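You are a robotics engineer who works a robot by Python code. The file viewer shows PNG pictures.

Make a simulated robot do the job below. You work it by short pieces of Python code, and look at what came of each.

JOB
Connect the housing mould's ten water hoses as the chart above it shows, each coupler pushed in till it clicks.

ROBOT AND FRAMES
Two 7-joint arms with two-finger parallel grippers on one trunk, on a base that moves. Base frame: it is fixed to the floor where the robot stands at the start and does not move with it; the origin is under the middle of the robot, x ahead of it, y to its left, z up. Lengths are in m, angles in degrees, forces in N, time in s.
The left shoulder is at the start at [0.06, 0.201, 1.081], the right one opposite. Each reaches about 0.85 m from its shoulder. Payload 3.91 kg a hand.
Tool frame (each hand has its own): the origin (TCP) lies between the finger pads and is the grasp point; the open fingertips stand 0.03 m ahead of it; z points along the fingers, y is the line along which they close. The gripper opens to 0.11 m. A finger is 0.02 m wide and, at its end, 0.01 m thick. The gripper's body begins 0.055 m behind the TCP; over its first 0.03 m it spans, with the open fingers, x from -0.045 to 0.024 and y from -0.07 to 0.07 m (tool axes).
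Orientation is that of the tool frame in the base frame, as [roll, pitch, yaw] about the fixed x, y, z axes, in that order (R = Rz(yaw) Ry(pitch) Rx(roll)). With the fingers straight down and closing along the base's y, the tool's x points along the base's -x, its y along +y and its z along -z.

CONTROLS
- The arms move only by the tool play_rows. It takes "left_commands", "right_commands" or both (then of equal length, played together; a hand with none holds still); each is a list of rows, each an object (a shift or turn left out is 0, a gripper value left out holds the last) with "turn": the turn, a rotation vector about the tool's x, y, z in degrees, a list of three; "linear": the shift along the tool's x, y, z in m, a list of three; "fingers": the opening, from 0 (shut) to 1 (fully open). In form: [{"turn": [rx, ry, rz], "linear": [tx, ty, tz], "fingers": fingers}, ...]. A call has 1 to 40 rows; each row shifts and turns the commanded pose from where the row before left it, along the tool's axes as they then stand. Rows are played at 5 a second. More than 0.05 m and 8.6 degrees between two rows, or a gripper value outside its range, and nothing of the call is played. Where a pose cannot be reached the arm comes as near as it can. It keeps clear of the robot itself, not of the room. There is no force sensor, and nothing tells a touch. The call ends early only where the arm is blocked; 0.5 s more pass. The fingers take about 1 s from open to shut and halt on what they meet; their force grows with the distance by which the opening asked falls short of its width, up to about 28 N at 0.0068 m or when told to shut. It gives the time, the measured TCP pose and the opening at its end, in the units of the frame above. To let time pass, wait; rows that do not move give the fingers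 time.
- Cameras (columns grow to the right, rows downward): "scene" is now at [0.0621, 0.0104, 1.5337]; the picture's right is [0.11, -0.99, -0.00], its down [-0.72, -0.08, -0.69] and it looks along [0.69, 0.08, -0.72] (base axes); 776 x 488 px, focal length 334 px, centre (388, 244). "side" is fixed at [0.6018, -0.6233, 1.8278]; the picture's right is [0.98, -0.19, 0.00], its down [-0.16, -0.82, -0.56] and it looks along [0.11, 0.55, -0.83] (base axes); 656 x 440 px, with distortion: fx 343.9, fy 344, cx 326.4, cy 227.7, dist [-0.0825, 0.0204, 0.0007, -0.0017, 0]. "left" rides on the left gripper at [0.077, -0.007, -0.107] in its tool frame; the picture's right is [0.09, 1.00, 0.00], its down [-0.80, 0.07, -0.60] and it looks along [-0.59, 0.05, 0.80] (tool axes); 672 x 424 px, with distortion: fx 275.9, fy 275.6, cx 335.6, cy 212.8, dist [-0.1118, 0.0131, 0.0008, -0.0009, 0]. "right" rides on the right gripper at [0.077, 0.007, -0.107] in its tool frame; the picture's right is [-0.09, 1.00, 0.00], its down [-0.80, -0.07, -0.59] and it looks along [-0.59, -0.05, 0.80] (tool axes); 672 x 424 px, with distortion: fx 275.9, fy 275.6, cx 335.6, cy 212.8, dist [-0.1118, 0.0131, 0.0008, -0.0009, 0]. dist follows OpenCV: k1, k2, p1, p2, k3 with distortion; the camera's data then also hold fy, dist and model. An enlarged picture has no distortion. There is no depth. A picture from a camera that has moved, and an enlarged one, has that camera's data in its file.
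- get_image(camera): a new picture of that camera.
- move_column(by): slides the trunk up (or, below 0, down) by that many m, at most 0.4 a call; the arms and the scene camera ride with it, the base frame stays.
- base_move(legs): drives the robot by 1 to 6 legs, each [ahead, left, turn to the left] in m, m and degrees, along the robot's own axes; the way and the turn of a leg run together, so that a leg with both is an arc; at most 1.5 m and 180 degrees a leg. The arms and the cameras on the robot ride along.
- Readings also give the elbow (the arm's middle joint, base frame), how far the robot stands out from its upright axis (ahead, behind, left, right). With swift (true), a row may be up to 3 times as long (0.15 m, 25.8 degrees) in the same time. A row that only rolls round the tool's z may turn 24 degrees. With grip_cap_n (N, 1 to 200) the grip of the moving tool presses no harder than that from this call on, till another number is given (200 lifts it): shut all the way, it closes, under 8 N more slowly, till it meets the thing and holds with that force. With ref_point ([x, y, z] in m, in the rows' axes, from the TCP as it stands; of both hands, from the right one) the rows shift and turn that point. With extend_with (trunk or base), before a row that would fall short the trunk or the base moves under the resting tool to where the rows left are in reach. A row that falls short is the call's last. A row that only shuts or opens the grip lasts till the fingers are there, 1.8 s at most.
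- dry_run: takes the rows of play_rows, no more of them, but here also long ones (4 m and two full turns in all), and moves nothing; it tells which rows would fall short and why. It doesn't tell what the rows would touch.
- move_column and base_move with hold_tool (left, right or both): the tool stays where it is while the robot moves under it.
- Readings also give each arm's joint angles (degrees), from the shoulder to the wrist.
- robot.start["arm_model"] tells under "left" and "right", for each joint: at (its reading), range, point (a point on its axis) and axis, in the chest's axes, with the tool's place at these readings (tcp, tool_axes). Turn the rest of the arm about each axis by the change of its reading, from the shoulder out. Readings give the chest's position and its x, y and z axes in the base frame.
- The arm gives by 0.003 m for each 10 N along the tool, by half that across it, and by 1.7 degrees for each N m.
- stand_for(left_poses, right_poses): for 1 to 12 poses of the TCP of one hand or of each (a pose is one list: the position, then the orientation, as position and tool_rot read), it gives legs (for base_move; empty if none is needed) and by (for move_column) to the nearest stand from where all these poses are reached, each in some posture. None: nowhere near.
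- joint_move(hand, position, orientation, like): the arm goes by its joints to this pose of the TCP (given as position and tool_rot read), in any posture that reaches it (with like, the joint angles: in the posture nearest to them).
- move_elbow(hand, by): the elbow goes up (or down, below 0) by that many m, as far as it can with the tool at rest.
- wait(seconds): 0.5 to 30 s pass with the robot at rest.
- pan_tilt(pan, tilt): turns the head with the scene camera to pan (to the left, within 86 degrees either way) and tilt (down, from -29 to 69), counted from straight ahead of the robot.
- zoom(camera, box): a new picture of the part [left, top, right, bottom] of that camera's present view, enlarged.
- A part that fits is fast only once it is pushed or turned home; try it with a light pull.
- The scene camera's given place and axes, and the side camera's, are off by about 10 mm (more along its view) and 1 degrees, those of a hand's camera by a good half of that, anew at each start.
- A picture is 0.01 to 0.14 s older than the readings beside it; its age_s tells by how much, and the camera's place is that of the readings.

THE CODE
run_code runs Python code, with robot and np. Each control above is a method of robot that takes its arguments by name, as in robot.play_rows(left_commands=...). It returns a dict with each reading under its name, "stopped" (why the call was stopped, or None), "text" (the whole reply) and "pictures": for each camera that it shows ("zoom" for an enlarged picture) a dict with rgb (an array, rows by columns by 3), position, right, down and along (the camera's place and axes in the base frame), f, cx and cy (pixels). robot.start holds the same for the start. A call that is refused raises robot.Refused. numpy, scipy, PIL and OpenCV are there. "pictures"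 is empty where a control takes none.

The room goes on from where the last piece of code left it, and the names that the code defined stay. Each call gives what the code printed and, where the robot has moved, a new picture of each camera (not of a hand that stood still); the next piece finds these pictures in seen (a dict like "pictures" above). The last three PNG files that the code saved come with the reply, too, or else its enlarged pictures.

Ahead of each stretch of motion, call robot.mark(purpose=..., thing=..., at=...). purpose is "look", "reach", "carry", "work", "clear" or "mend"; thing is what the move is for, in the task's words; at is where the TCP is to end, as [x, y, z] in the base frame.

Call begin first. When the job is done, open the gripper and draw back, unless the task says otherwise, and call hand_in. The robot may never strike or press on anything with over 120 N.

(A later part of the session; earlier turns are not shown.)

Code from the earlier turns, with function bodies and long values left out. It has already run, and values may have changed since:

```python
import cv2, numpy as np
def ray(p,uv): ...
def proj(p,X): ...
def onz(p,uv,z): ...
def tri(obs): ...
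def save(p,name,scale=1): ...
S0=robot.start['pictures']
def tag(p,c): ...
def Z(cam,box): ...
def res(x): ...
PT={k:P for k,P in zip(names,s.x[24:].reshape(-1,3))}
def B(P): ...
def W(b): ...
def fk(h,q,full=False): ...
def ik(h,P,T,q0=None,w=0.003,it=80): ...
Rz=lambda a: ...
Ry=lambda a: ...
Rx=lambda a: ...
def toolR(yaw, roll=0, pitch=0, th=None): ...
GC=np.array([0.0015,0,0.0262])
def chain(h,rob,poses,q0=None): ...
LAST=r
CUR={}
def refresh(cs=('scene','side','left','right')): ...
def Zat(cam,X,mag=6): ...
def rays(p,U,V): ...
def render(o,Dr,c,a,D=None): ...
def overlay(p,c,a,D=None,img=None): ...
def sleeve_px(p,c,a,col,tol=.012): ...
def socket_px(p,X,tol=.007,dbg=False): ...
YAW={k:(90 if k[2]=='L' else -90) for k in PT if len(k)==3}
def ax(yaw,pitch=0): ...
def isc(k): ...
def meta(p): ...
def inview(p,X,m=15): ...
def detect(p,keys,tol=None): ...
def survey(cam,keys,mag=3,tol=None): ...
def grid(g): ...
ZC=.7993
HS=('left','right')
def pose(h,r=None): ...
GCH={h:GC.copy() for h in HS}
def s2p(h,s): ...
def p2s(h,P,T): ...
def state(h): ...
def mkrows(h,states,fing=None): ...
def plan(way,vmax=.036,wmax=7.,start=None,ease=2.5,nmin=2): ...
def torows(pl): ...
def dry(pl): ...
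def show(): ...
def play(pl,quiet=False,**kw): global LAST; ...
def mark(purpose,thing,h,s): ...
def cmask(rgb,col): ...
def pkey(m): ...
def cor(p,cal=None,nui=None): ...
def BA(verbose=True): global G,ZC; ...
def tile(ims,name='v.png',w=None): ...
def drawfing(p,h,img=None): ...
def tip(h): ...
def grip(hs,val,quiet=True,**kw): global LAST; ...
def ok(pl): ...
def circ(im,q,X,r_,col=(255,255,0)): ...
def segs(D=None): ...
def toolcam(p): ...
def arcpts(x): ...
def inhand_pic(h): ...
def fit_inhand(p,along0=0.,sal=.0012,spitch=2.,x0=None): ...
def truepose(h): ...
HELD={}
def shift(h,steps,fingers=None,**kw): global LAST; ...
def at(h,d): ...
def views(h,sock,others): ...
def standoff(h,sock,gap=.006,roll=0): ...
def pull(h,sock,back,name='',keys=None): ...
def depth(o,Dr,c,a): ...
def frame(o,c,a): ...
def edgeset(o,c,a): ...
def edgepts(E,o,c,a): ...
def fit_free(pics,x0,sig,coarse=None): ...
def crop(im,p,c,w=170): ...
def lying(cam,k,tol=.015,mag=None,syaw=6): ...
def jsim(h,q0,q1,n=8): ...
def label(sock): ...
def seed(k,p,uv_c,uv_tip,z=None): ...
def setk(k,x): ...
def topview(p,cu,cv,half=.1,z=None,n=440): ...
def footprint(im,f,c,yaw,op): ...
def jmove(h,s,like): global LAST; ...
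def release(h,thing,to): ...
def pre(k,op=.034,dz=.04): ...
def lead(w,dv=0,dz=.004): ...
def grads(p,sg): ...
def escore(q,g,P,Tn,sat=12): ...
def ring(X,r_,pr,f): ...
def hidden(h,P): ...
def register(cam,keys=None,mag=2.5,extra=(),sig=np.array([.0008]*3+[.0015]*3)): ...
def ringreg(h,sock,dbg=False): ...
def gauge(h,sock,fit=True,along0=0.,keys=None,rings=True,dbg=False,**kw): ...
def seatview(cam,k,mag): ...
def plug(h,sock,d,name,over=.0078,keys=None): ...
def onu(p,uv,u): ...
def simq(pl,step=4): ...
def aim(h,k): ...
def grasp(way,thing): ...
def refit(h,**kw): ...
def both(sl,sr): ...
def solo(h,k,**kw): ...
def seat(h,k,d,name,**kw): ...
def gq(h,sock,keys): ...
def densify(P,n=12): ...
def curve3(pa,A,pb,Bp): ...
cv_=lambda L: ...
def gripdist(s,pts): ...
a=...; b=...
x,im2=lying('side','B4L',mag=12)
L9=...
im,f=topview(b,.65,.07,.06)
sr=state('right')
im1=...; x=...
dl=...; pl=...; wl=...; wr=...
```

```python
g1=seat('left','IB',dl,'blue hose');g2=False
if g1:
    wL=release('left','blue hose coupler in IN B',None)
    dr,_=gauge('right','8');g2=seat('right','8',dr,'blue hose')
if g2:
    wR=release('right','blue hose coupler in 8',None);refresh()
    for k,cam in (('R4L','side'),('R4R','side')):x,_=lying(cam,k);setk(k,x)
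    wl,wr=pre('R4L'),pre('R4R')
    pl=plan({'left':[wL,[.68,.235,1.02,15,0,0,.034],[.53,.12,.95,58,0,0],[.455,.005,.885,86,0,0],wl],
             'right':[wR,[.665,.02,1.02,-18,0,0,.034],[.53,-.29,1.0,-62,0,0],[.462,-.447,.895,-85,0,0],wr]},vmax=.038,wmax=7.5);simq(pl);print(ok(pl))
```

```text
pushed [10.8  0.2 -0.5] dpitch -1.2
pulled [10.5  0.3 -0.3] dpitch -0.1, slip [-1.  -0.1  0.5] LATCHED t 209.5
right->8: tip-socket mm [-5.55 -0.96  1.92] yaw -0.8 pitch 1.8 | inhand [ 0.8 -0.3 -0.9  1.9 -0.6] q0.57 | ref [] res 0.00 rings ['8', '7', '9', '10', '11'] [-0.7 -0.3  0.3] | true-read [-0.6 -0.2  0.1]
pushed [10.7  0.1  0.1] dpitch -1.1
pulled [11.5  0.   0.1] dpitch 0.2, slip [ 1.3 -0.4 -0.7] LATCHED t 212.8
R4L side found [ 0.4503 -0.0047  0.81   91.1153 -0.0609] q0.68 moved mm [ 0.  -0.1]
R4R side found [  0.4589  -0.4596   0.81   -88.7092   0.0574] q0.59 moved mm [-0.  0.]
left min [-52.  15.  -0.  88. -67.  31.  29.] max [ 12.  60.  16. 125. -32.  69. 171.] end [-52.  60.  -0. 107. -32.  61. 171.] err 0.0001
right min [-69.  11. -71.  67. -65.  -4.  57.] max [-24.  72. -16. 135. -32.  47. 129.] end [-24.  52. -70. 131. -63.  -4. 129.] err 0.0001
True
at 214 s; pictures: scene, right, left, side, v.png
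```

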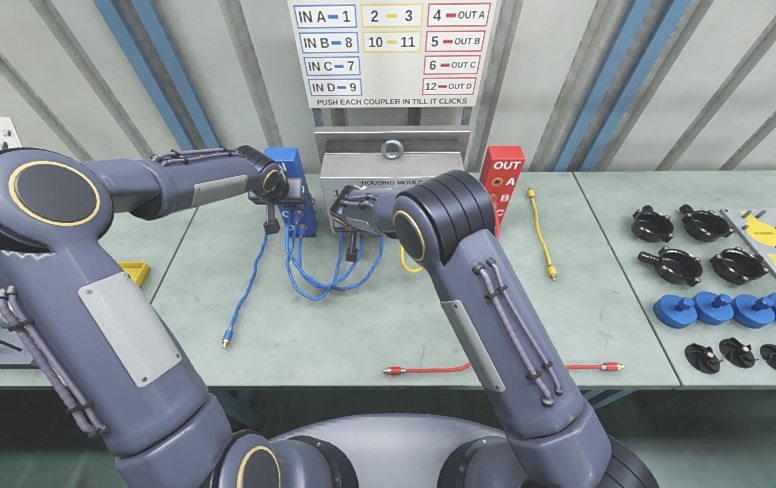

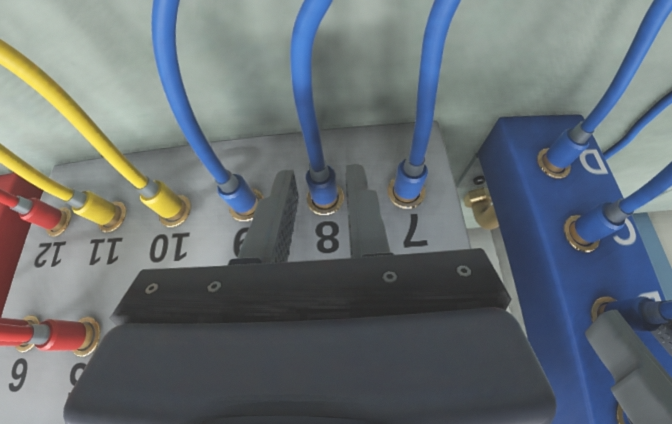

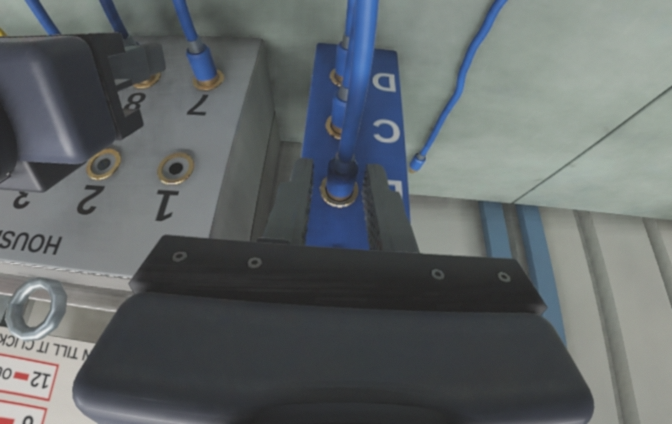

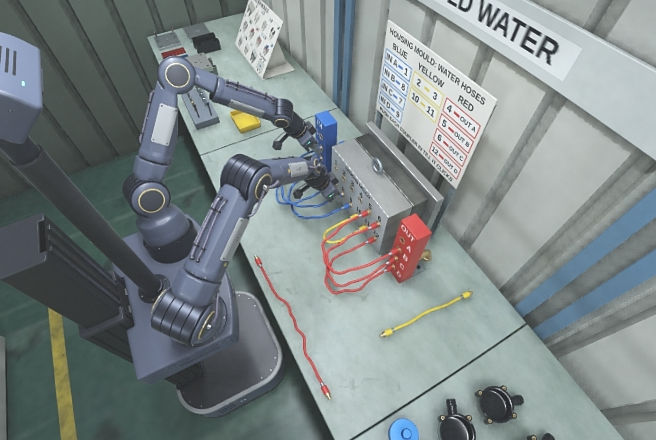

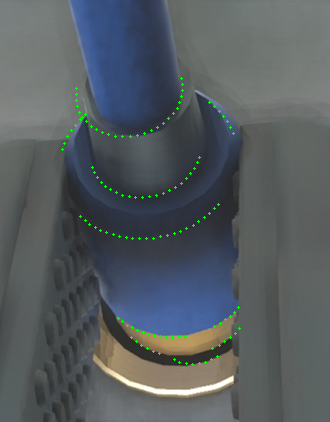

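```python
def robnow():
    b=B(np.r_[LAST['robot x, y, heading'][:2],0]);return np.array([b[0],b[1],LAST['chest position'][2]])
def simchain(h,rob,states,q=None,n=6):
    q=np.array(LAST[h+'_joint angles'] if q is None else q);prev=np.array(states[0],float)[:6]
    for s in states[1:]:
        s=np.array(s,float)[:6];E=0
        for t in np.linspace(0,1,n+1)[1:]:
            w=prev+(s-prev)*t;T=toolR(w[3],w[4],w[5]);q,e=ik(h,w[:3]-T@GC-rob,T,q);E=max(E,e)
        print(h,s.round(2),q.round(),'err %.3f'%E,(fk(h,q,True)[2][3]+rob).round(2));prev=s
    return q
rb=robnow();dv=np.array([0,-.14,0,0,0,0]);l1=np.array([.67,.235,1.04,15,0,0]);r1=np.array([.66,.02,1.04,-18,0,0])
ql=simchain('left',rb,[state('left'),wL,l1]);qr=simchain('right',rb,[state('right'),wR,r1]);rb2=rb+dv[:3]
ql=simchain('left',rb2,[l1+dv,[.48,.02,.92,76,0,0],[.45,-.005,.81,91,0,0],[.48,-.01,.92,80,0,0],[.62,-.015,1.02,35,0,0],[.79,-.027,.946,0,0,0]],ql)
qr=simchain('right',rb2,[r1+dv,[.49,-.42,.93,-76,0,0],[.459,-.46,.81,-89,0,0],[.49,-.44,.92,-80,0,0],[.63,-.31,1.04,-35,0,0],[.79,-.245,1.006,0,0,0],[.74,-.30,1.08,0,0,0],[.78,-.43,.98,-3,0,0]],qr)
qr=simchain('right',rb2+[.05,0,0],[[.83,-.43,.98,-3,0,0],[.985,-.43,.81,-5,0,0],[.93,-.43,1.0,-5,0,0],[.72,-.40,1.13,-5,0,0]],qr)
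```

```text
left [0.78 0.25 1.   0.25 0.43 0.2 ] [ 13.  31.  17.  91. -48.  36.  28.] err 0.000 [0.4  0.33 1.34]
left [ 0.67  0.24  1.04 15.    0.    0.  ] [  3.  14.  12. 111. -53.  41.  55.] err 0.000 [0.3  0.31 1.39]
right [ 0.78  0.08  0.91 -0.    0.52  0.2 ] [-42.  65. -16.  72. -33.  33.  58.] err 0.000 [ 0.45 -0.07  1.28]
right [  0.66   0.02   1.04 -18.     0.     0.  ] [-61.  41. -26.  93. -31.  49.  75.] err 0.000 [ 0.33 -0.11  1.39]
left [ 0.48  0.02  0.92 76.    0.    0.  ] [-25.  32.  10. 131. -58.  62. 158.] err 0.000 [0.39 0.08 1.37]
left [ 0.45 -0.    0.81 91.    0.    0.  ] [-47.  58. -17. 127. -45.  37. 171.] err 0.000 [ 0.42 -0.08  1.32]
left [ 0.48 -0.01  0.92 80.    0.    0.  ] [-48.  36. -13. 126. -43.  56. 152.] err 0.000 [0.36 0.01 1.39]
left [ 0.62 -0.02  1.02 35.    0.    0.  ] [-37.  23.  -9. 113. -55.  53.  98.] err 0.000 [0.33 0.08 1.4 ]
left [ 0.79 -0.03  0.95  0.    0.    0.  ] [-11.  43.   1.  90. -53.  31.  50.] err 0.000 [0.45 0.09 1.33]
right [  0.49  -0.42   0.93 -76.     0.     0.  ] [-64.  34. -59. 136. -42.  32. 121.] err 0.000 [ 0.31 -0.29  1.4 ]
right [  0.46  -0.46   0.81 -89.     0.     0.  ] [-44.  66. -55. 137. -38.   2. 136.] err 0.000 [ 0.45 -0.2   1.29]
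right [  0.49  -0.44   0.92 -80.     0.     0.  ] [-58.  35. -59. 135. -43.  30. 122.] err 0.000 [ 0.33 -0.29  1.4 ]
right [  0.63  -0.31   1.04 -35.     0.     0.  ] [-60.  24. -41. 112. -40.  46.  81.] err 0.000 [ 0.29 -0.34  1.41]
right [ 0.79 -0.24  1.01  0.    0.    0.  ] [-28.  41. -16.  85. -28.  34.  33.] err 0.000 [ 0.42 -0.34  1.36]
right [ 0.74 -0.3   1.08  0.    0.    0.  ] [-28.  25. -16.  92. -28.  41.  27.] err 0.000 [ 0.35 -0.39  1.39]
right [ 0.78 -0.43  0.98 -3.    0.    0.  ] [ -5.  32. -13.  91. -21.  27.  10.] err 0.000 [ 0.41 -0.43  1.35]
right [ 0.98 -0.43  0.81 -5.    0.    0.  ] [  6.  73.  -8.  44. -17.  31.   6.] err 0.000 [ 0.6  -0.41  1.16]
right [ 0.93 -0.43  1.   -5.    0.    0.  ] [ -2.  47.  -9.  62. -18.  41.   8.] err 0.000 [ 0.52 -0.42  1.3 ]
right [ 0.72 -0.4   1.13 -5.    0.    0.  ] [-22.   6. -14. 100. -30.  49.  22.] err 0.000 [ 0.31 -0.45  1.4 ]
at 214 s; pictures: none, as the robot has not moved
```

```python
wl[3]=87
pl=plan({'left':[wL,[.68,.235,1.02,15,0,0,.034],[.53,.12,.95,56,0,0],[.455,.005,.885,83,0,0],wl],
         'right':[wR,[.665,.02,1.02,-18,0,0,.034],[.55,-.30,1.0,-62,0,0],[.464,-.449,.895,-85,0,0],wr]},vmax=.038,wmax=7.5)
if ok(pl):
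    mark('reach','red hose for 4 - OUT A','left',wl);r=play(pl);wl,im1=aim('left','R4L');wr,im2=aim('right','R4R');refresh(('side','scene'))
    tile([im1,im2]+[seatview('side',k,20) for k in ('ID','IC','IB')],w=300)
```

```text
t 220.2 rows 24
left [ 0.451  -0.0058  0.8489 86.9497  0.4313  0.4009] open 0.0342 q [-54.2, 60.2, -1.6, 107.9, -32.5, 59.3, 168.5] elb [0.4  0.03 1.32]
right [  0.4575  -0.4581   0.8487 -88.6003   0.      -0.    ] open 0.033 q [-24.8, 54.3, -72.1, 131.9, -65.1, -6.8, 131.5] elb [ 0.47 -0.17  1.31]
R4L left found [ 0.4504 -0.0081  0.8099 90.9855 -0.3806] q0.57 moved mm [ 0.1 -3.4]
left R4L refs [] true-read [0.7 1.1 0.3]
R4R right NO BLOB [  0.4592  -0.4555   0.8099 -98.2406  -0.2719] q0.37 moved mm [0.2 4. ]
right R4R refs [] true-read [ 0.  -0.7  0.4]
at 220 s; pictures: scene, right, left, side, v.png
```

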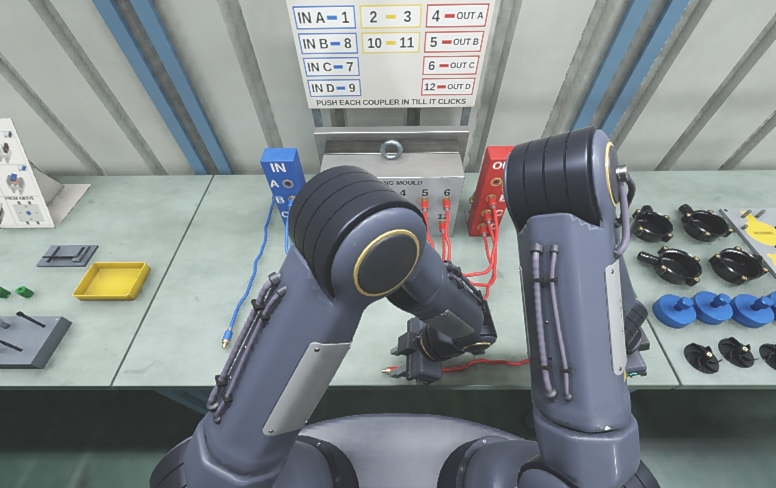

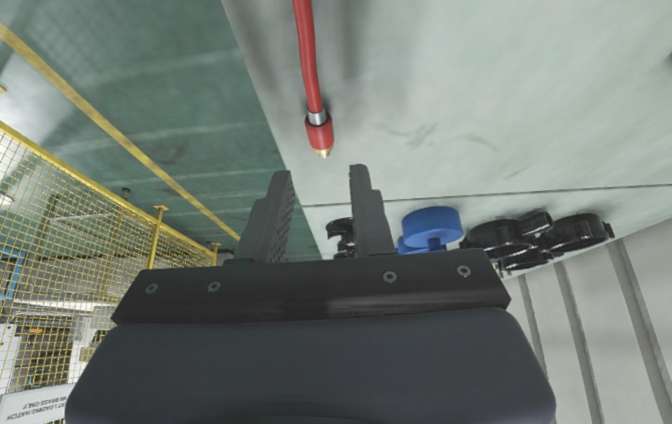

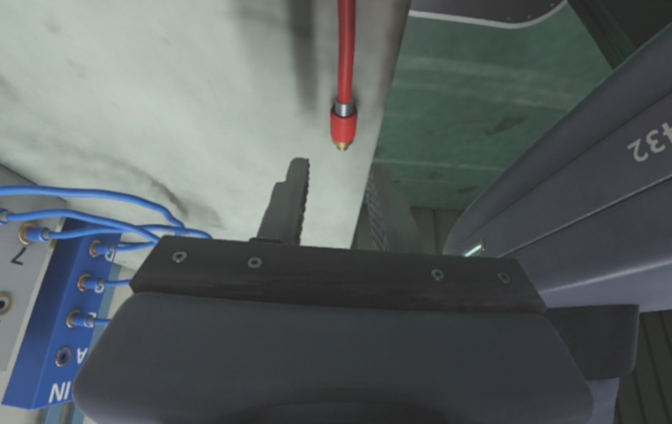

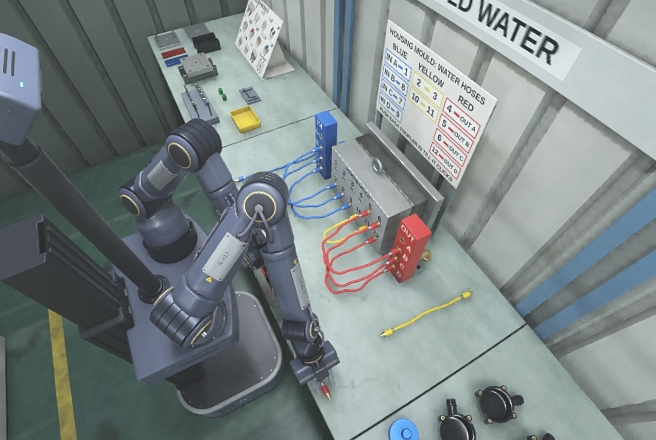

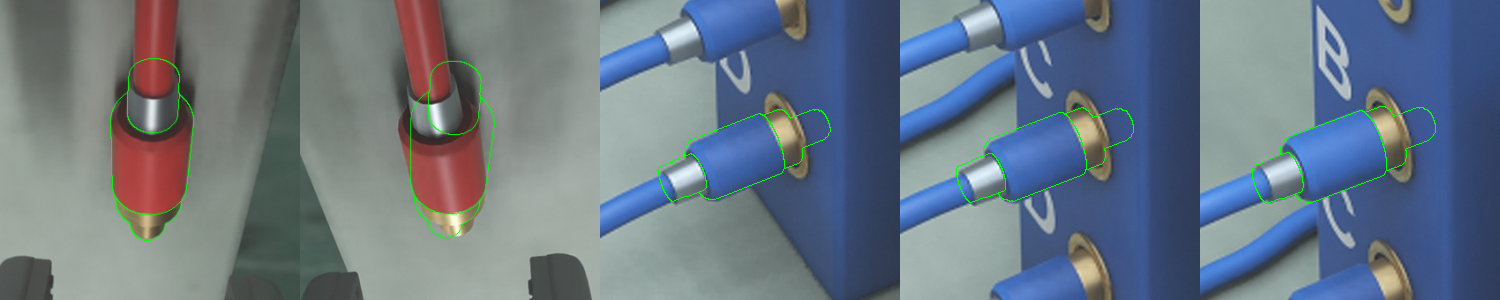

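```python
def lying(cam,k,tol=.015,mag=None,syaw=5):
    p=Zat(cam,PT[k],mag or (3.5 if cam in HS else 8));uv=sleeve_px(p,PT[k],ax(YAW[k]),k[0],tol)
    c=B(PT[k] if uv is None else onz(cor(p),uv,ZC));x,s_=fit_free([p],np.r_[c,YAW[k],0],[.002,.002,.0002,syaw,.5])
    if s_<.48:
        for o in ((.003,0),(-.003,0),(0,.003),(0,-.003)):
            x2,s2=fit_free([p],np.r_[c+[o[0],o[1],0],YAW[k],0],[.003,.003,.0002,syaw/2,.5])
            if s2>s_:x,s_=x2,s2
    c=W(x[:3]);print(k,cam,'found' if uv is not None else 'NO BLOB',x.round(4),'q%.2f'%s_,'moved mm',((x[:2]-B(PT[k])[:2])*1e3).round(1))
    global QL;QL=s_
    return x,crop(overlay(p,c,ax(x[3],x[4])),p,c)
wr,im2=aim('right','R4R');wl[3]=88;print(wl,wr)
if QL>.47 and abs(wr[3]+88.7)<3 and grasp({'right':wr,'left':wl},'red hose for 4 - OUT A'):
    wl=standoff('left','4');wr=standoff('right','OA')
    pl=plan({'left':[[.462,-.008,.88,84,0,0],[.55,-.012,.99,52,0,0],[.69,-.024,1.02,16,0,0],lead(wl,dz=.01),wl],
             'right':[[.472,-.452,.88,-84,0,0],[.56,-.385,1.0,-52,0,0],[.69,-.275,1.06,-16,0,0],lead(wr,dz=.008),wr]},vmax=.032,wmax=6.5);simq(pl)
    if ok(pl):
        mark('carry','red hose to 4 and OUT A','right',wr);r=play(pl);dl,dr=both('4','OA')
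```

```text
R4R right NO BLOB [  0.4577  -0.4556   0.8099 -88.9191  -0.1992] q0.59 moved mm [-1.3  4. ]
right R4R refs [] true-read [ 1.2 -0.7  0.3]
[ 0.4496 -0.0061  0.8092 88.      0.      0.    ] [  0.4576  -0.4585   0.8092 -88.9191   0.       0.    ]
right open 0.0153 z 0.8101 [-0.27 -0.27  0.06 -0.46 -0.95] q0.60
left open 0.0154 z 0.8091 [-0.15  0.05  0.4  -0.52  0.14] q0.62
left min [-62.  39. -12.  79. -52.  39.  61.] max [-27.  67.   0. 108. -24.  67. 163.] end [-27.  54.   0.  79. -52.  39.  61.] err 0.0001
right min [-43.   6. -71.  88. -71. -15.   6.] max [-15.  67. -20. 132. -14.  39. 132.] end [-15.  33. -20.  88. -14.  30.   6.] err 0.0001
t 227.0 rows 20
left [ 0.7893 -0.0252  0.947   0.1997 -0.     -0.    ] open 0.0154 q [-31.4, 53.8, -6.7, 79.4, -45.0, 35.9, 57.7] elb [0.46 0.13 1.32]
right [ 0.7883 -0.2439  1.0031  0.3997 -0.1729  0.2002] open 0.0153 q [-15.5, 32.5, -20.4, 89.5, -14.7, 29.3, 6.1] elb [ 0.4  -0.26  1.37]
left->4: tip-socket mm [-4.4   0.94 -1.85] yaw 0.7 pitch -0.5 | inhand [ 0.1  0.   0.2 -0.5  0.7] q0.64 | ref ['2', '1', '3'] res 0.08 rings ['4', '3', '5', '10', '9'] [ 0.1  0.  -0.4] | true-read [-0.4 -1.  -2.4]
right->OA: tip-socket mm [-5.29  1.12 -1.98] yaw -0.4 pitch -0.3 | inhand [ 0.1 -0.3 -0.2 -0.4 -0.7] q0.62 | ref ['4'] res 0.03 rings ['OA', 'OB', 'OC', '6', '5'] [ 0.4  0.5 -0.3] | true-read [-0.   0.7  1.3]
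at 227 s; pictures: scene, right, left, side, v.png
```

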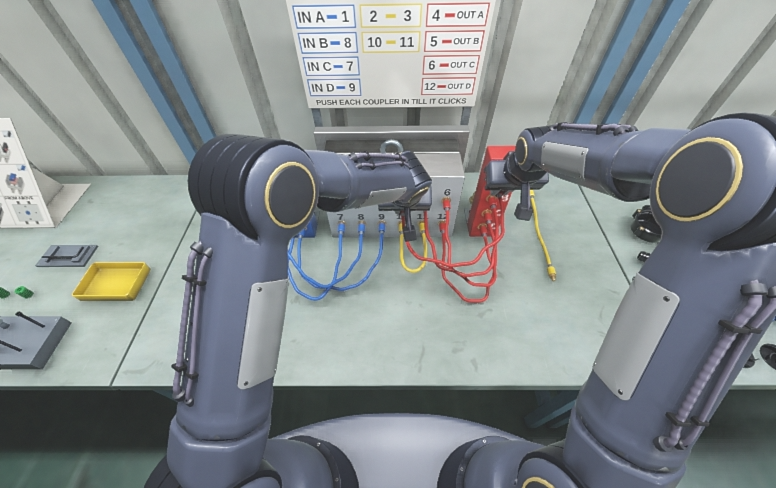

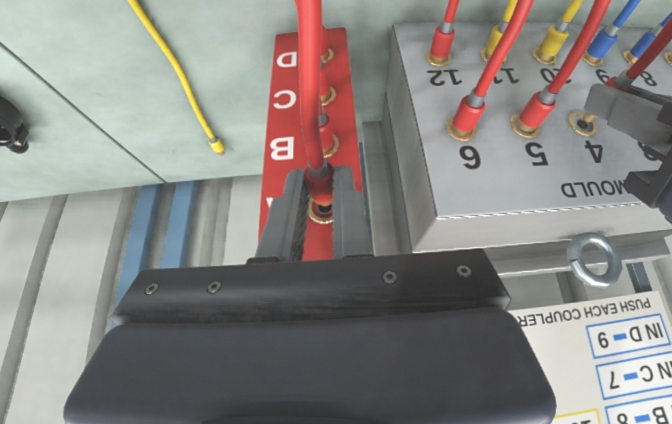

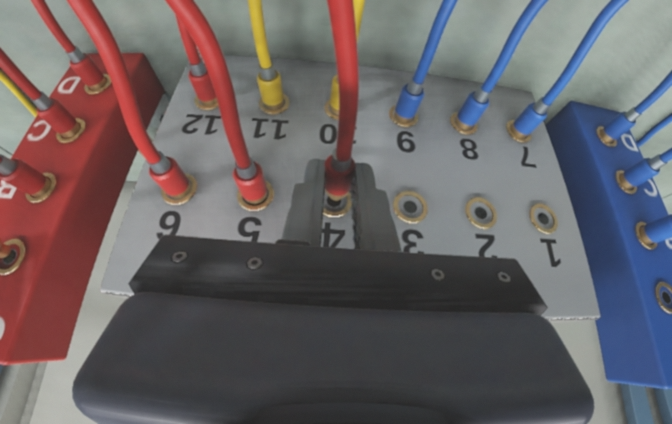

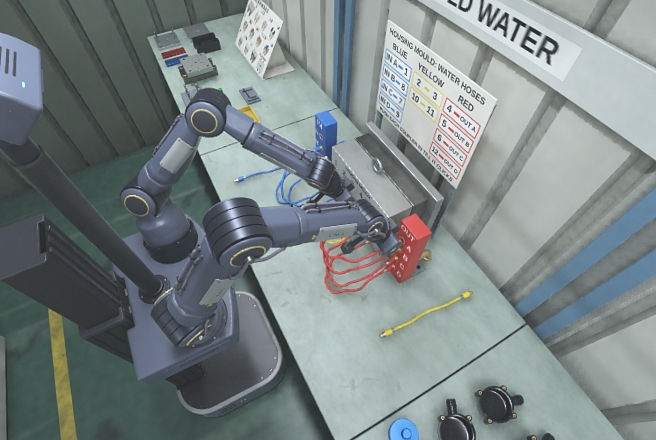

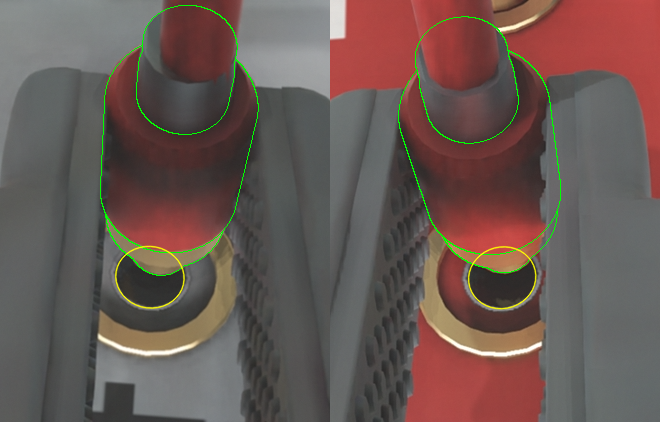

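```python
g1=seat('left','4',dl,'red hose');g2=False
if g1:
    wL=release('left','red hose coupler in 4',None)
    dr,_=gauge('right','OA');g2=seat('right','OA',dr,'red hose')
refresh();print(LAST['stands out'])
p=Z('side',[130,220,310,350]);q=cor(p);im=p['rgb'].copy();rb=robnow()
for z,col in ((.93,(255,0,0)),(.85,(0,255,0)),(.78,(0,0,255))):
    for du in (.12,.18):
        uv=proj(q,np.array([W([rb[0]+du,v,z]) for v in (-.15,.15)])).astype(int);cv2.line(im,tuple(map(int,uv[0])),tuple(map(int,uv[1])),col,1)
print([B(onz(cor(CUR['scene']),(388,414),z)).round(3) for z in (1.0,.95,.9,.85)])
tile([im,S0['side']['rgb'][200:400,40:260]])
```

```text
pushed [11.1  0.2 -0.6] dpitch -1.0
pulled [11.   0.3 -0.4] dpitch 0.2, slip [-0.3  0.   0.1] LATCHED t 229.8
right->OA: tip-socket mm [-5.4   0.44 -2.07] yaw -0.6 pitch -0.5 | inhand [-0.  -0.3 -0.1 -0.6 -0.9] q0.63 | ref [] res 0.00 rings ['OA', 'OB', 'OC', '6', '5'] [ 0.7 -0.1  0. ] | true-read [0.8 0.3 0.1]
pushed [11.4 -0.1 -0.4] dpitch -0.9
pulled [11.3 -0.2 -0.3] dpitch 0.2, slip [-0. -0.  0.] LATCHED t 233.3
[0.648, 0.287, 0.296, 0.309]
[array([0.332, 0.007, 1.   ]), array([0.342, 0.008, 0.95 ]), array([0.351, 0.009, 0.9  ]), array([0.361, 0.009, 0.85 ])]
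at 233 s; pictures: scene, right, left, side, v.png
```

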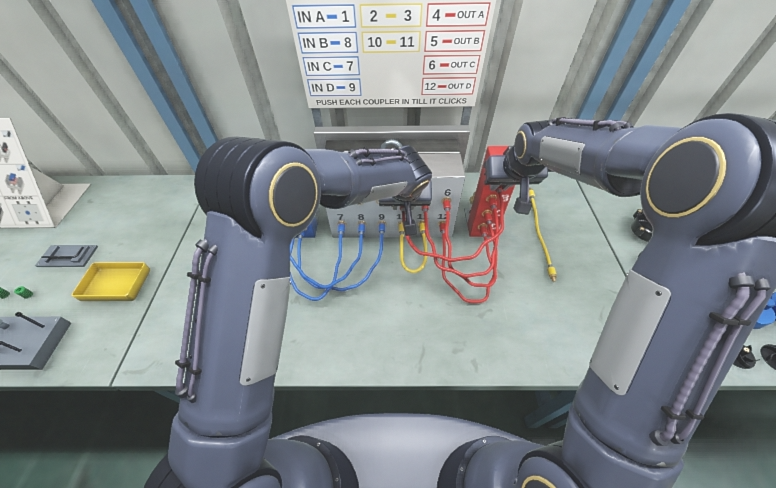

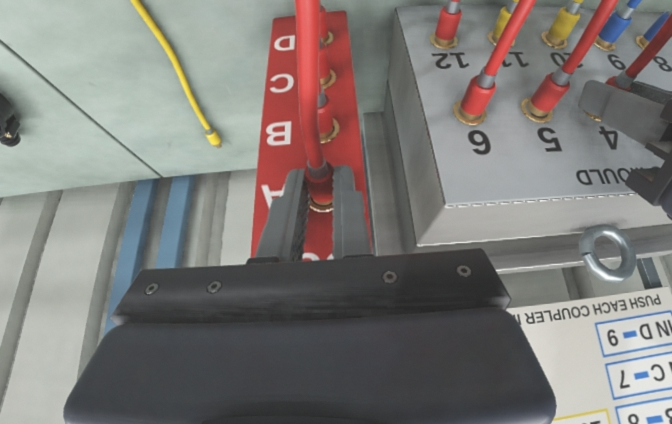

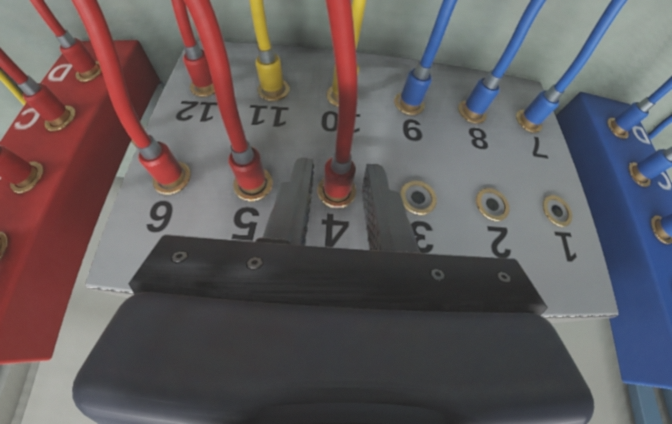

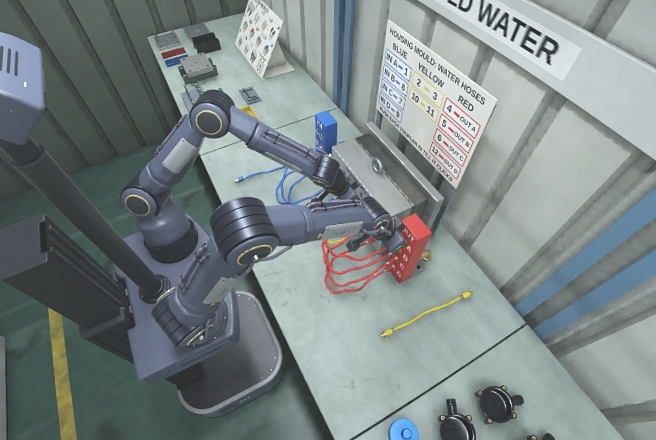

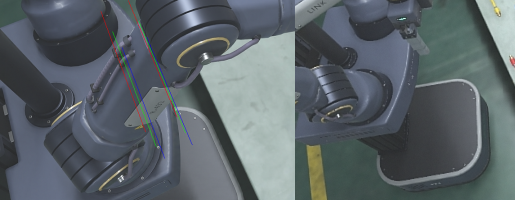

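```python
wR=release('right','red hose coupler in OUT A',None)
x,_=lying('side','Y2F');setk('Y2F',x);x,_=lying('side','Y2N');setk('Y2N',x)
l1=[.70,.27,1.04,10,0,0,.034];r1=[.74,-.41,1.07,-4,0,2,.034]
pl=plan({'left':[wL,[.725,.10,1.05,4,0,0,.034],l1],'right':[wR,[.745,-.32,1.08,-2,0,1,.034],r1]},vmax=.036);simq(pl)
b_=B(PT['Y2F']);wr=np.array([b_[0],b_[1],ZC+.04,YAW['Y2F'],0,5,.034])
if ok(pl):
    mark('clear','red hose couplers in 4 and OUT A','right',r1);r=play(pl,quiet=True)
    mark('reach','yellow hose for 2 - 3','right',wr);LAST=robot.base_move(legs=[[.042,0,0]]);print(LAST['stopped']);rb=robnow();print(rb);show()
    pl=plan({'right':[[.93,b_[1]+.003,.93,YAW['Y2F'],0,5],wr]},vmax=.036);simq(pl)
    pg=plan({'right':[[.93,b_[1]+.003,.93,YAW['Y2F'],0,5],wr,wr-[0,0,.04,0,0,0,0]]},vmax=.036)
    if ok(pg):
        r=play(pl);wr,im=aim('right','Y2F');tile([im])
```

```text
Y2F side found [ 0.9847 -0.4303  0.81   -4.3184 -0.0705] q0.67 moved mm [-0.6 -0.1]
Y2N side found [  0.7002  -0.4088   0.81   175.7013   0.0643] q0.56 moved mm [0.2 0.2]
left min [-32.  16. -10.  75. -44.  34.  30.] max [ -8.  56.  -5. 104. -37.  43.  55.] end [ -8.  16. -10. 104. -37.  34.  30.] err 0.0001
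right min [-18.  19. -21.  85. -16.  31. -18.] max [  2.  35. -19.  90.  -4.  39.   7.] end [  2.  19. -19.  86.  -4.  38. -18.] err 0.0001
None
[ 0.2122 -0.0077  1.08  ]
left [ 0.7406  0.2671  1.0388 10.0497 -0.2598  0.0003] open 0.0329 q [-9.7, 15.2, -10.5, 105.4, -37.2, 33.4, 31.8] elb [0.36 0.29 1.39]
right [ 0.7829 -0.4118  1.0687 -3.9002  0.3394  2.0006] open 0.0332 q [3.7, 18.9, -17.9, 86.3, -3.1, 38.1, -18.9] elb [ 0.38 -0.32  1.38]
right min [  4.  19. -18.  34.  -3.  30. -22.] max [ 17.  71. -12.  86.   5.  38. -19.] end [ 17.  71. -12.  34.   5.  35. -22.] err 0.0001
t 242.1 rows 11
left [ 0.7394  0.2674  1.0388  9.9997 -0.3461  0.1006] open 0.0329 q [-9.8, 15.0, -10.5, 105.7, -37.3, 33.3, 31.9] elb [0.36 0.29 1.39]
right [ 0.9827 -0.4307  0.8509 -4.0505 -0.0822  5.    ] open 0.0332 q [17.1, 70.0, -10.8, 35.0, 4.0, 34.8, -21.8] elb [ 0.57 -0.33  1.16]
Y2F right NO BLOB [ 0.9816 -0.4299  0.8099 -4.4056 -0.3617] q0.54 moved mm [-3.1  0.4]
right Y2F refs [] true-read [ 0.2  0.4 -0. ]
at 242 s; pictures: scene, right, left, side, v.png
```

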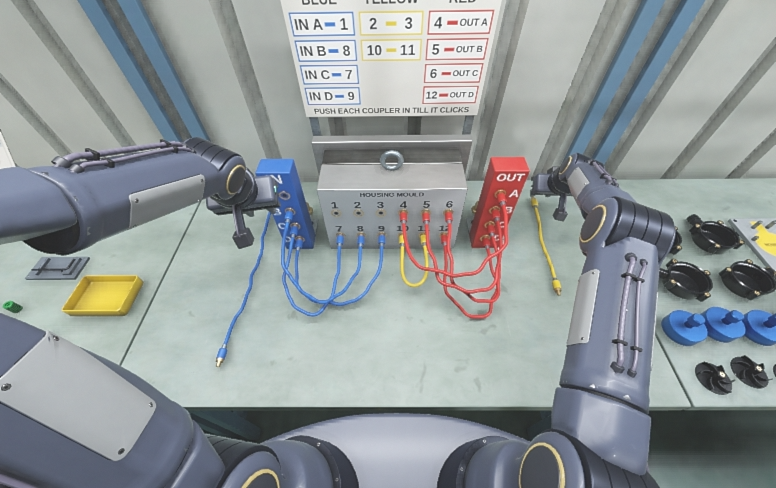

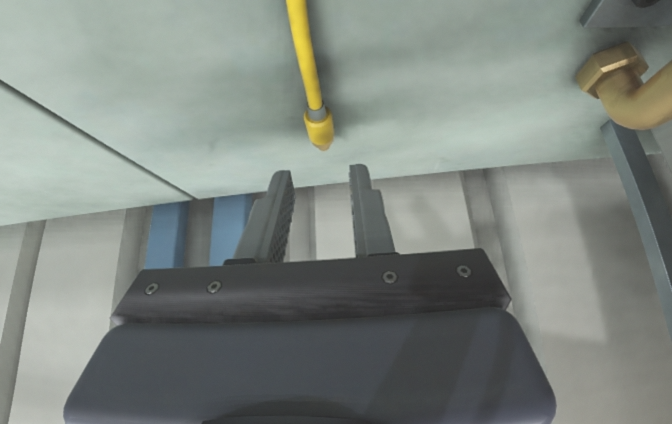

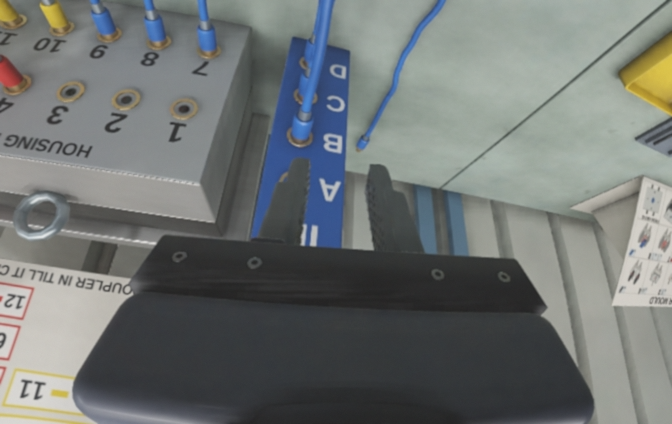

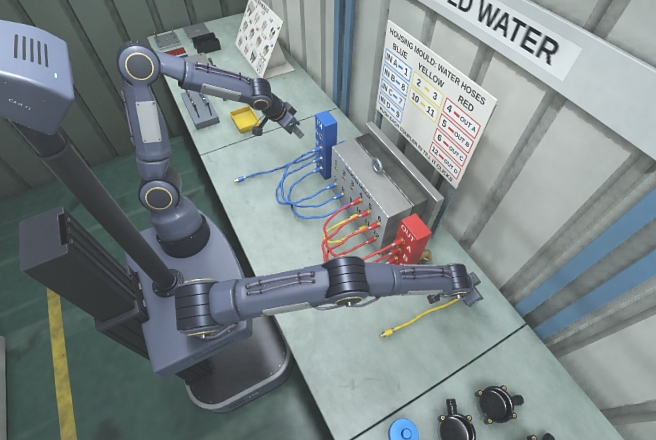

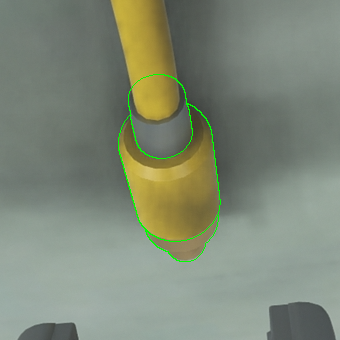

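```python
def grasp(way,thing,**kw):
    for h in way:GCH[h]=GC.copy()
    h=list(way)[-1];mark('reach',thing,h,way[h]);play(plan({h:[w] for h,w in way.items()},vmax=.018,ease=1.5),quiet=True);grip(list(way),0);refresh(tuple(way));good=True
    for h in way:
        x,c,a,s_,im=fit_inhand(inhand_pic(h),0.,sal=.001,**kw);HELD[h]=(c,a,x);print(h,'open',LAST[h+'_opening'],'z %.4f'%state(h)[2],(x*[1e3,1e3,1e3,1,1]).round(2),'q%.2f'%s_)
        good&=.0135<LAST[h+'_opening']<.0175 and s_>.4
    save(im[:,170:500],'v.png');return good
wr[5]=5;wr[2]+=.0002;print(wr)
if grasp({'right':wr},'yellow hose for 2 - 3',spitch=7):
    wr=standoff('right','3');pt=wr[5];print(wr)
    WY=[[.972,-.43,.91,-4,0,pt],[.89,-.42,1.045,-3,0,pt],[.73,-.35,1.075,0,0,pt],[.705,-.15,1.075,0,0,pt],[.71,.015,1.055,0,0,pt],[.745,.027,.99,0,0,pt],lead(wr,dz=.006),wr]
    pl=plan({'right':WY,'left':[None,None,None,[.70,.33,1.02,14,0,0],[.69,.37,1.0,14,0,0],None,None,None]},vmax=.028,ease=4);simq(pl);print(len(pl['right']),ok(pl))
    simchain('right',rb,[state('right')]+WY)
```

```text
[ 0.9841 -0.4307  0.8097 -4.4056  0.      5.    ]
right open 0.0152 z 0.8091 [-0.31 -0.47 -0.5  -4.93  0.54] q0.58
[np.float64(0.78745712566819), np.float64(0.027015120515161417), np.float64(0.9460116211443949), 0.07, 0, np.float64(4.927845790361272)]
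right min [-48.   6. -18.  31. -56.  29. -21.] max [ 18.  76. -10. 114.   4.  42.  77.] end [-41.  51. -13.  91. -55.  29.  75.] err 0.0001
left min [ -9.  10. -14. 106. -38.  23.  15.] max [  5.  15. -11. 112. -30.  33.  31.] end [  5.  11. -14. 112. -30.  23.  15.] err 0.0001
40 True
right [ 0.97 -0.43  0.91 -4.    0.    4.93] [ 15.  62. -12.  41.   3.  37. -21.] err 0.000 [ 0.56 -0.33  1.2 ]
right [ 0.89 -0.42  1.04 -3.    0.    4.93] [  8.  37. -14.  64.   1.  40. -20.] err 0.000 [ 0.47 -0.33  1.32]
right [ 0.73 -0.35  1.08  0.    0.    4.93] [ -6.   8. -19. 104. -12.  31. -11.] err 0.000 [ 0.32 -0.32  1.4 ]
right [ 0.7  -0.15  1.08  0.    0.    4.93] [-36.  12. -17. 113. -45.  35.  48.] err 0.000 [ 0.33 -0.28  1.41]
right [0.71 0.02 1.06 0.   0.   4.93] [-50.  32. -12. 101. -48.  41.  69.] err 0.000 [ 0.39 -0.18  1.4 ]
right [0.74 0.03 0.99 0.   0.   4.93] [-48.  43. -15.  98. -52.  32.  74.] err 0.000 [ 0.43 -0.13  1.37]
right [0.77 0.03 0.95 0.07 0.   4.93] [-45.  50. -16.  94. -53.  28.  75.] err 0.000 [ 0.45 -0.11  1.35]
right [0.79 0.03 0.95 0.07 0.   4.93] [-43.  52. -16.  91. -53.  28.  74.] err 0.000 [ 0.46 -0.11  1.34]
at 244 s; pictures: scene, right, side, v.png
```

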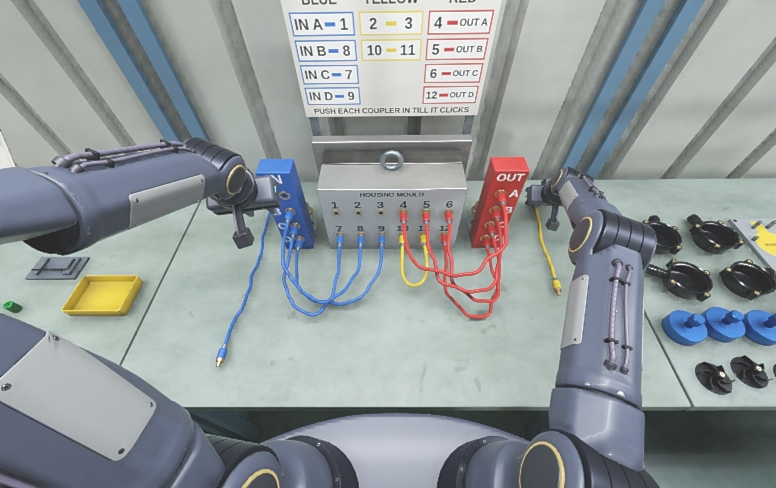

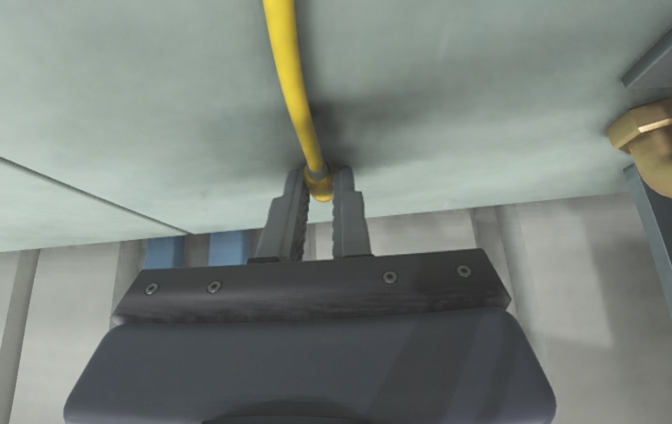

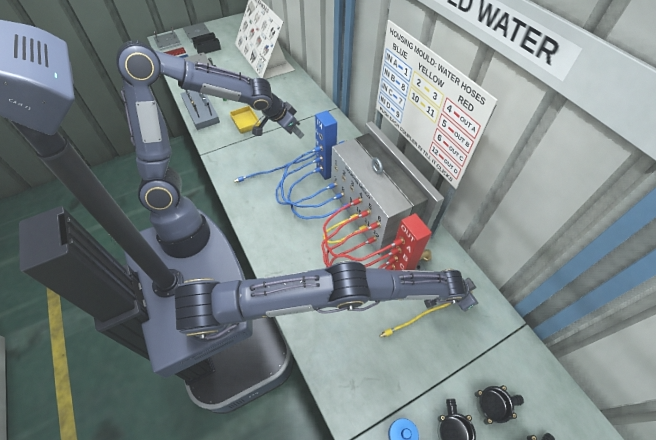

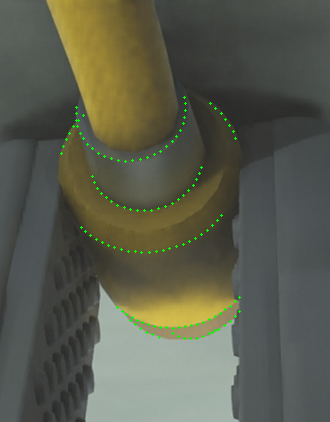

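```python
WY=[[.972,-.43,.91,-4,0,pt],[.895,-.42,1.04,-3,0,pt],[.75,-.345,1.068,0,0,pt],[.73,-.15,1.068,0,0,pt],[.725,.012,1.05,0,0,pt],[.745,.027,.995,0,0,pt],lead(wr,dz=.006),wr]
pl=plan({'right':WY},vmax=.028,ease=4);simq(pl);print(len(pl['right']))
if ok(pl):
    mark('carry','yellow hose to 3','right',wr);r=play(pl);dr=solo('right','3',spitch=7)
```

```text
right min [-54.  11. -23.  31. -44.  25. -21.] max [ 18.  76. -11. 109.   4.  41.  69.] end [-47.  53. -22.  91. -44.  25.  68.] err 0.0001
38
t 252.7 rows 37
left [ 0.7393  0.2691  1.0395  9.9997 -0.3461  0.1006] open 0.0329 q [-9.7, 15.1, -10.5, 105.5, -37.3, 33.4, 31.8] elb [0.36 0.3  1.39]
right [ 0.7843  0.0262  0.9452  0.0491 -0.2462  5.2003] open 0.0152 q [-47.5, 52.1, -22.9, 92.2, -44.7, 24.2, 68.7] elb [ 0.45 -0.09  1.34]
right->3: tip-socket mm [-7.9  -1.4  -0.43] yaw -0.6 pitch 0.8 | inhand [ 0.6 -0.4 -1.1 -4.4 -0.6] q0.57 | ref ['2', '1', 'IA'] res 0.08 rings ['3', '2', '4', '9', '8'] [-0.3  0.1 -0.2] | true-read [ 0.3 -0.4  0.5]
at 253 s; pictures: scene, right, side, v.png
```

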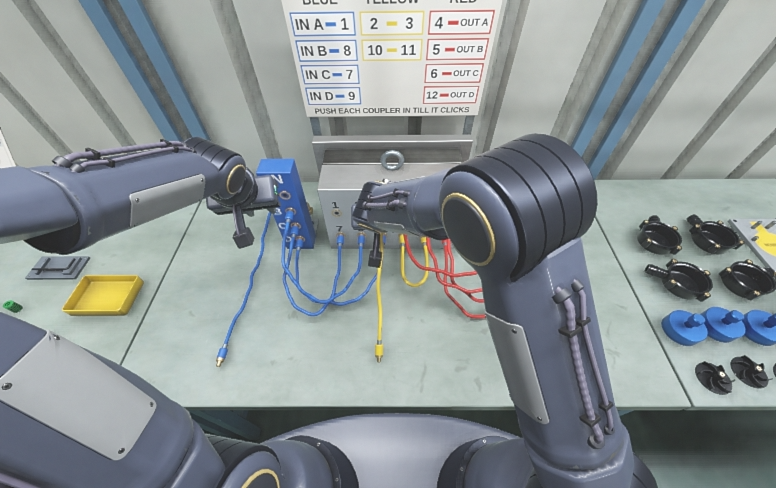

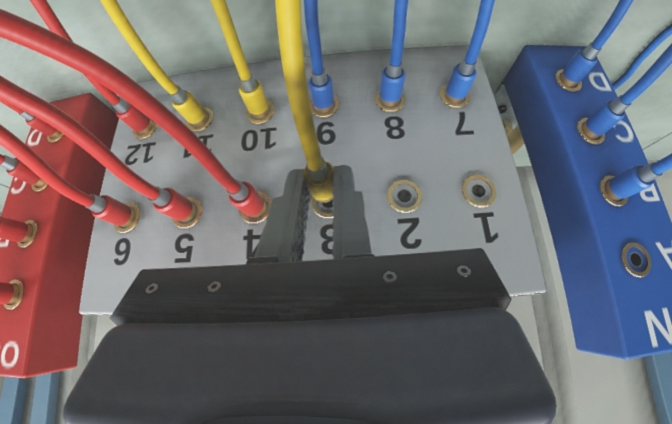

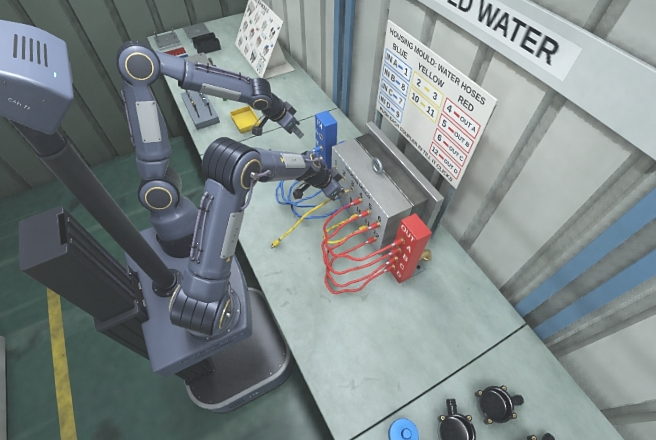

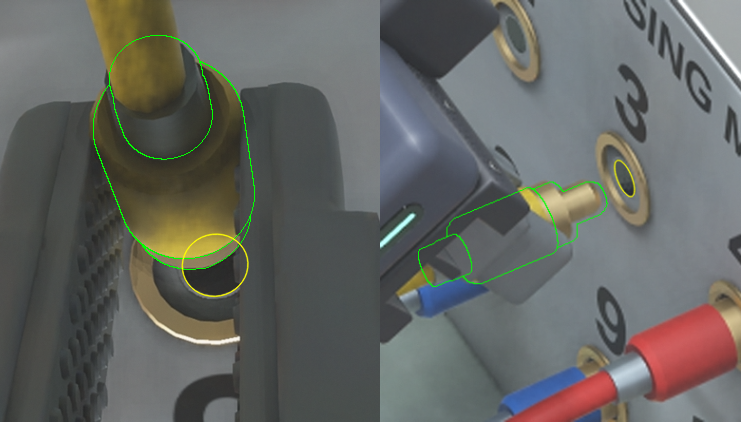

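```python
if seat('right','3',dr,'yellow hose',spitch=7):
    wR=release('right','yellow hose coupler in 3',None);refresh()
    X,e=tri([(cor(CUR['scene']),(379,348)),(cor(CUR['side']),(279,242))]);print(B(X),e)
    ps=[Zat('side',X,10),Zat('scene',X,9)];tile([ps[0]['rgb'],ps[1]['rgb'][:444]])
```

```text
pushed [13.5 -0.3 -0.7] dpitch -0.4
pulled [13.9 -0.3 -0.6] dpitch 0.2, slip [-0.4 -0.1 -0.1] LATCHED t 255.3
[0.5406 0.0319 0.8149] [0.001878337939866083, 0.0018783379398659957]
at 256 s; pictures: scene, right, side, v.png
```

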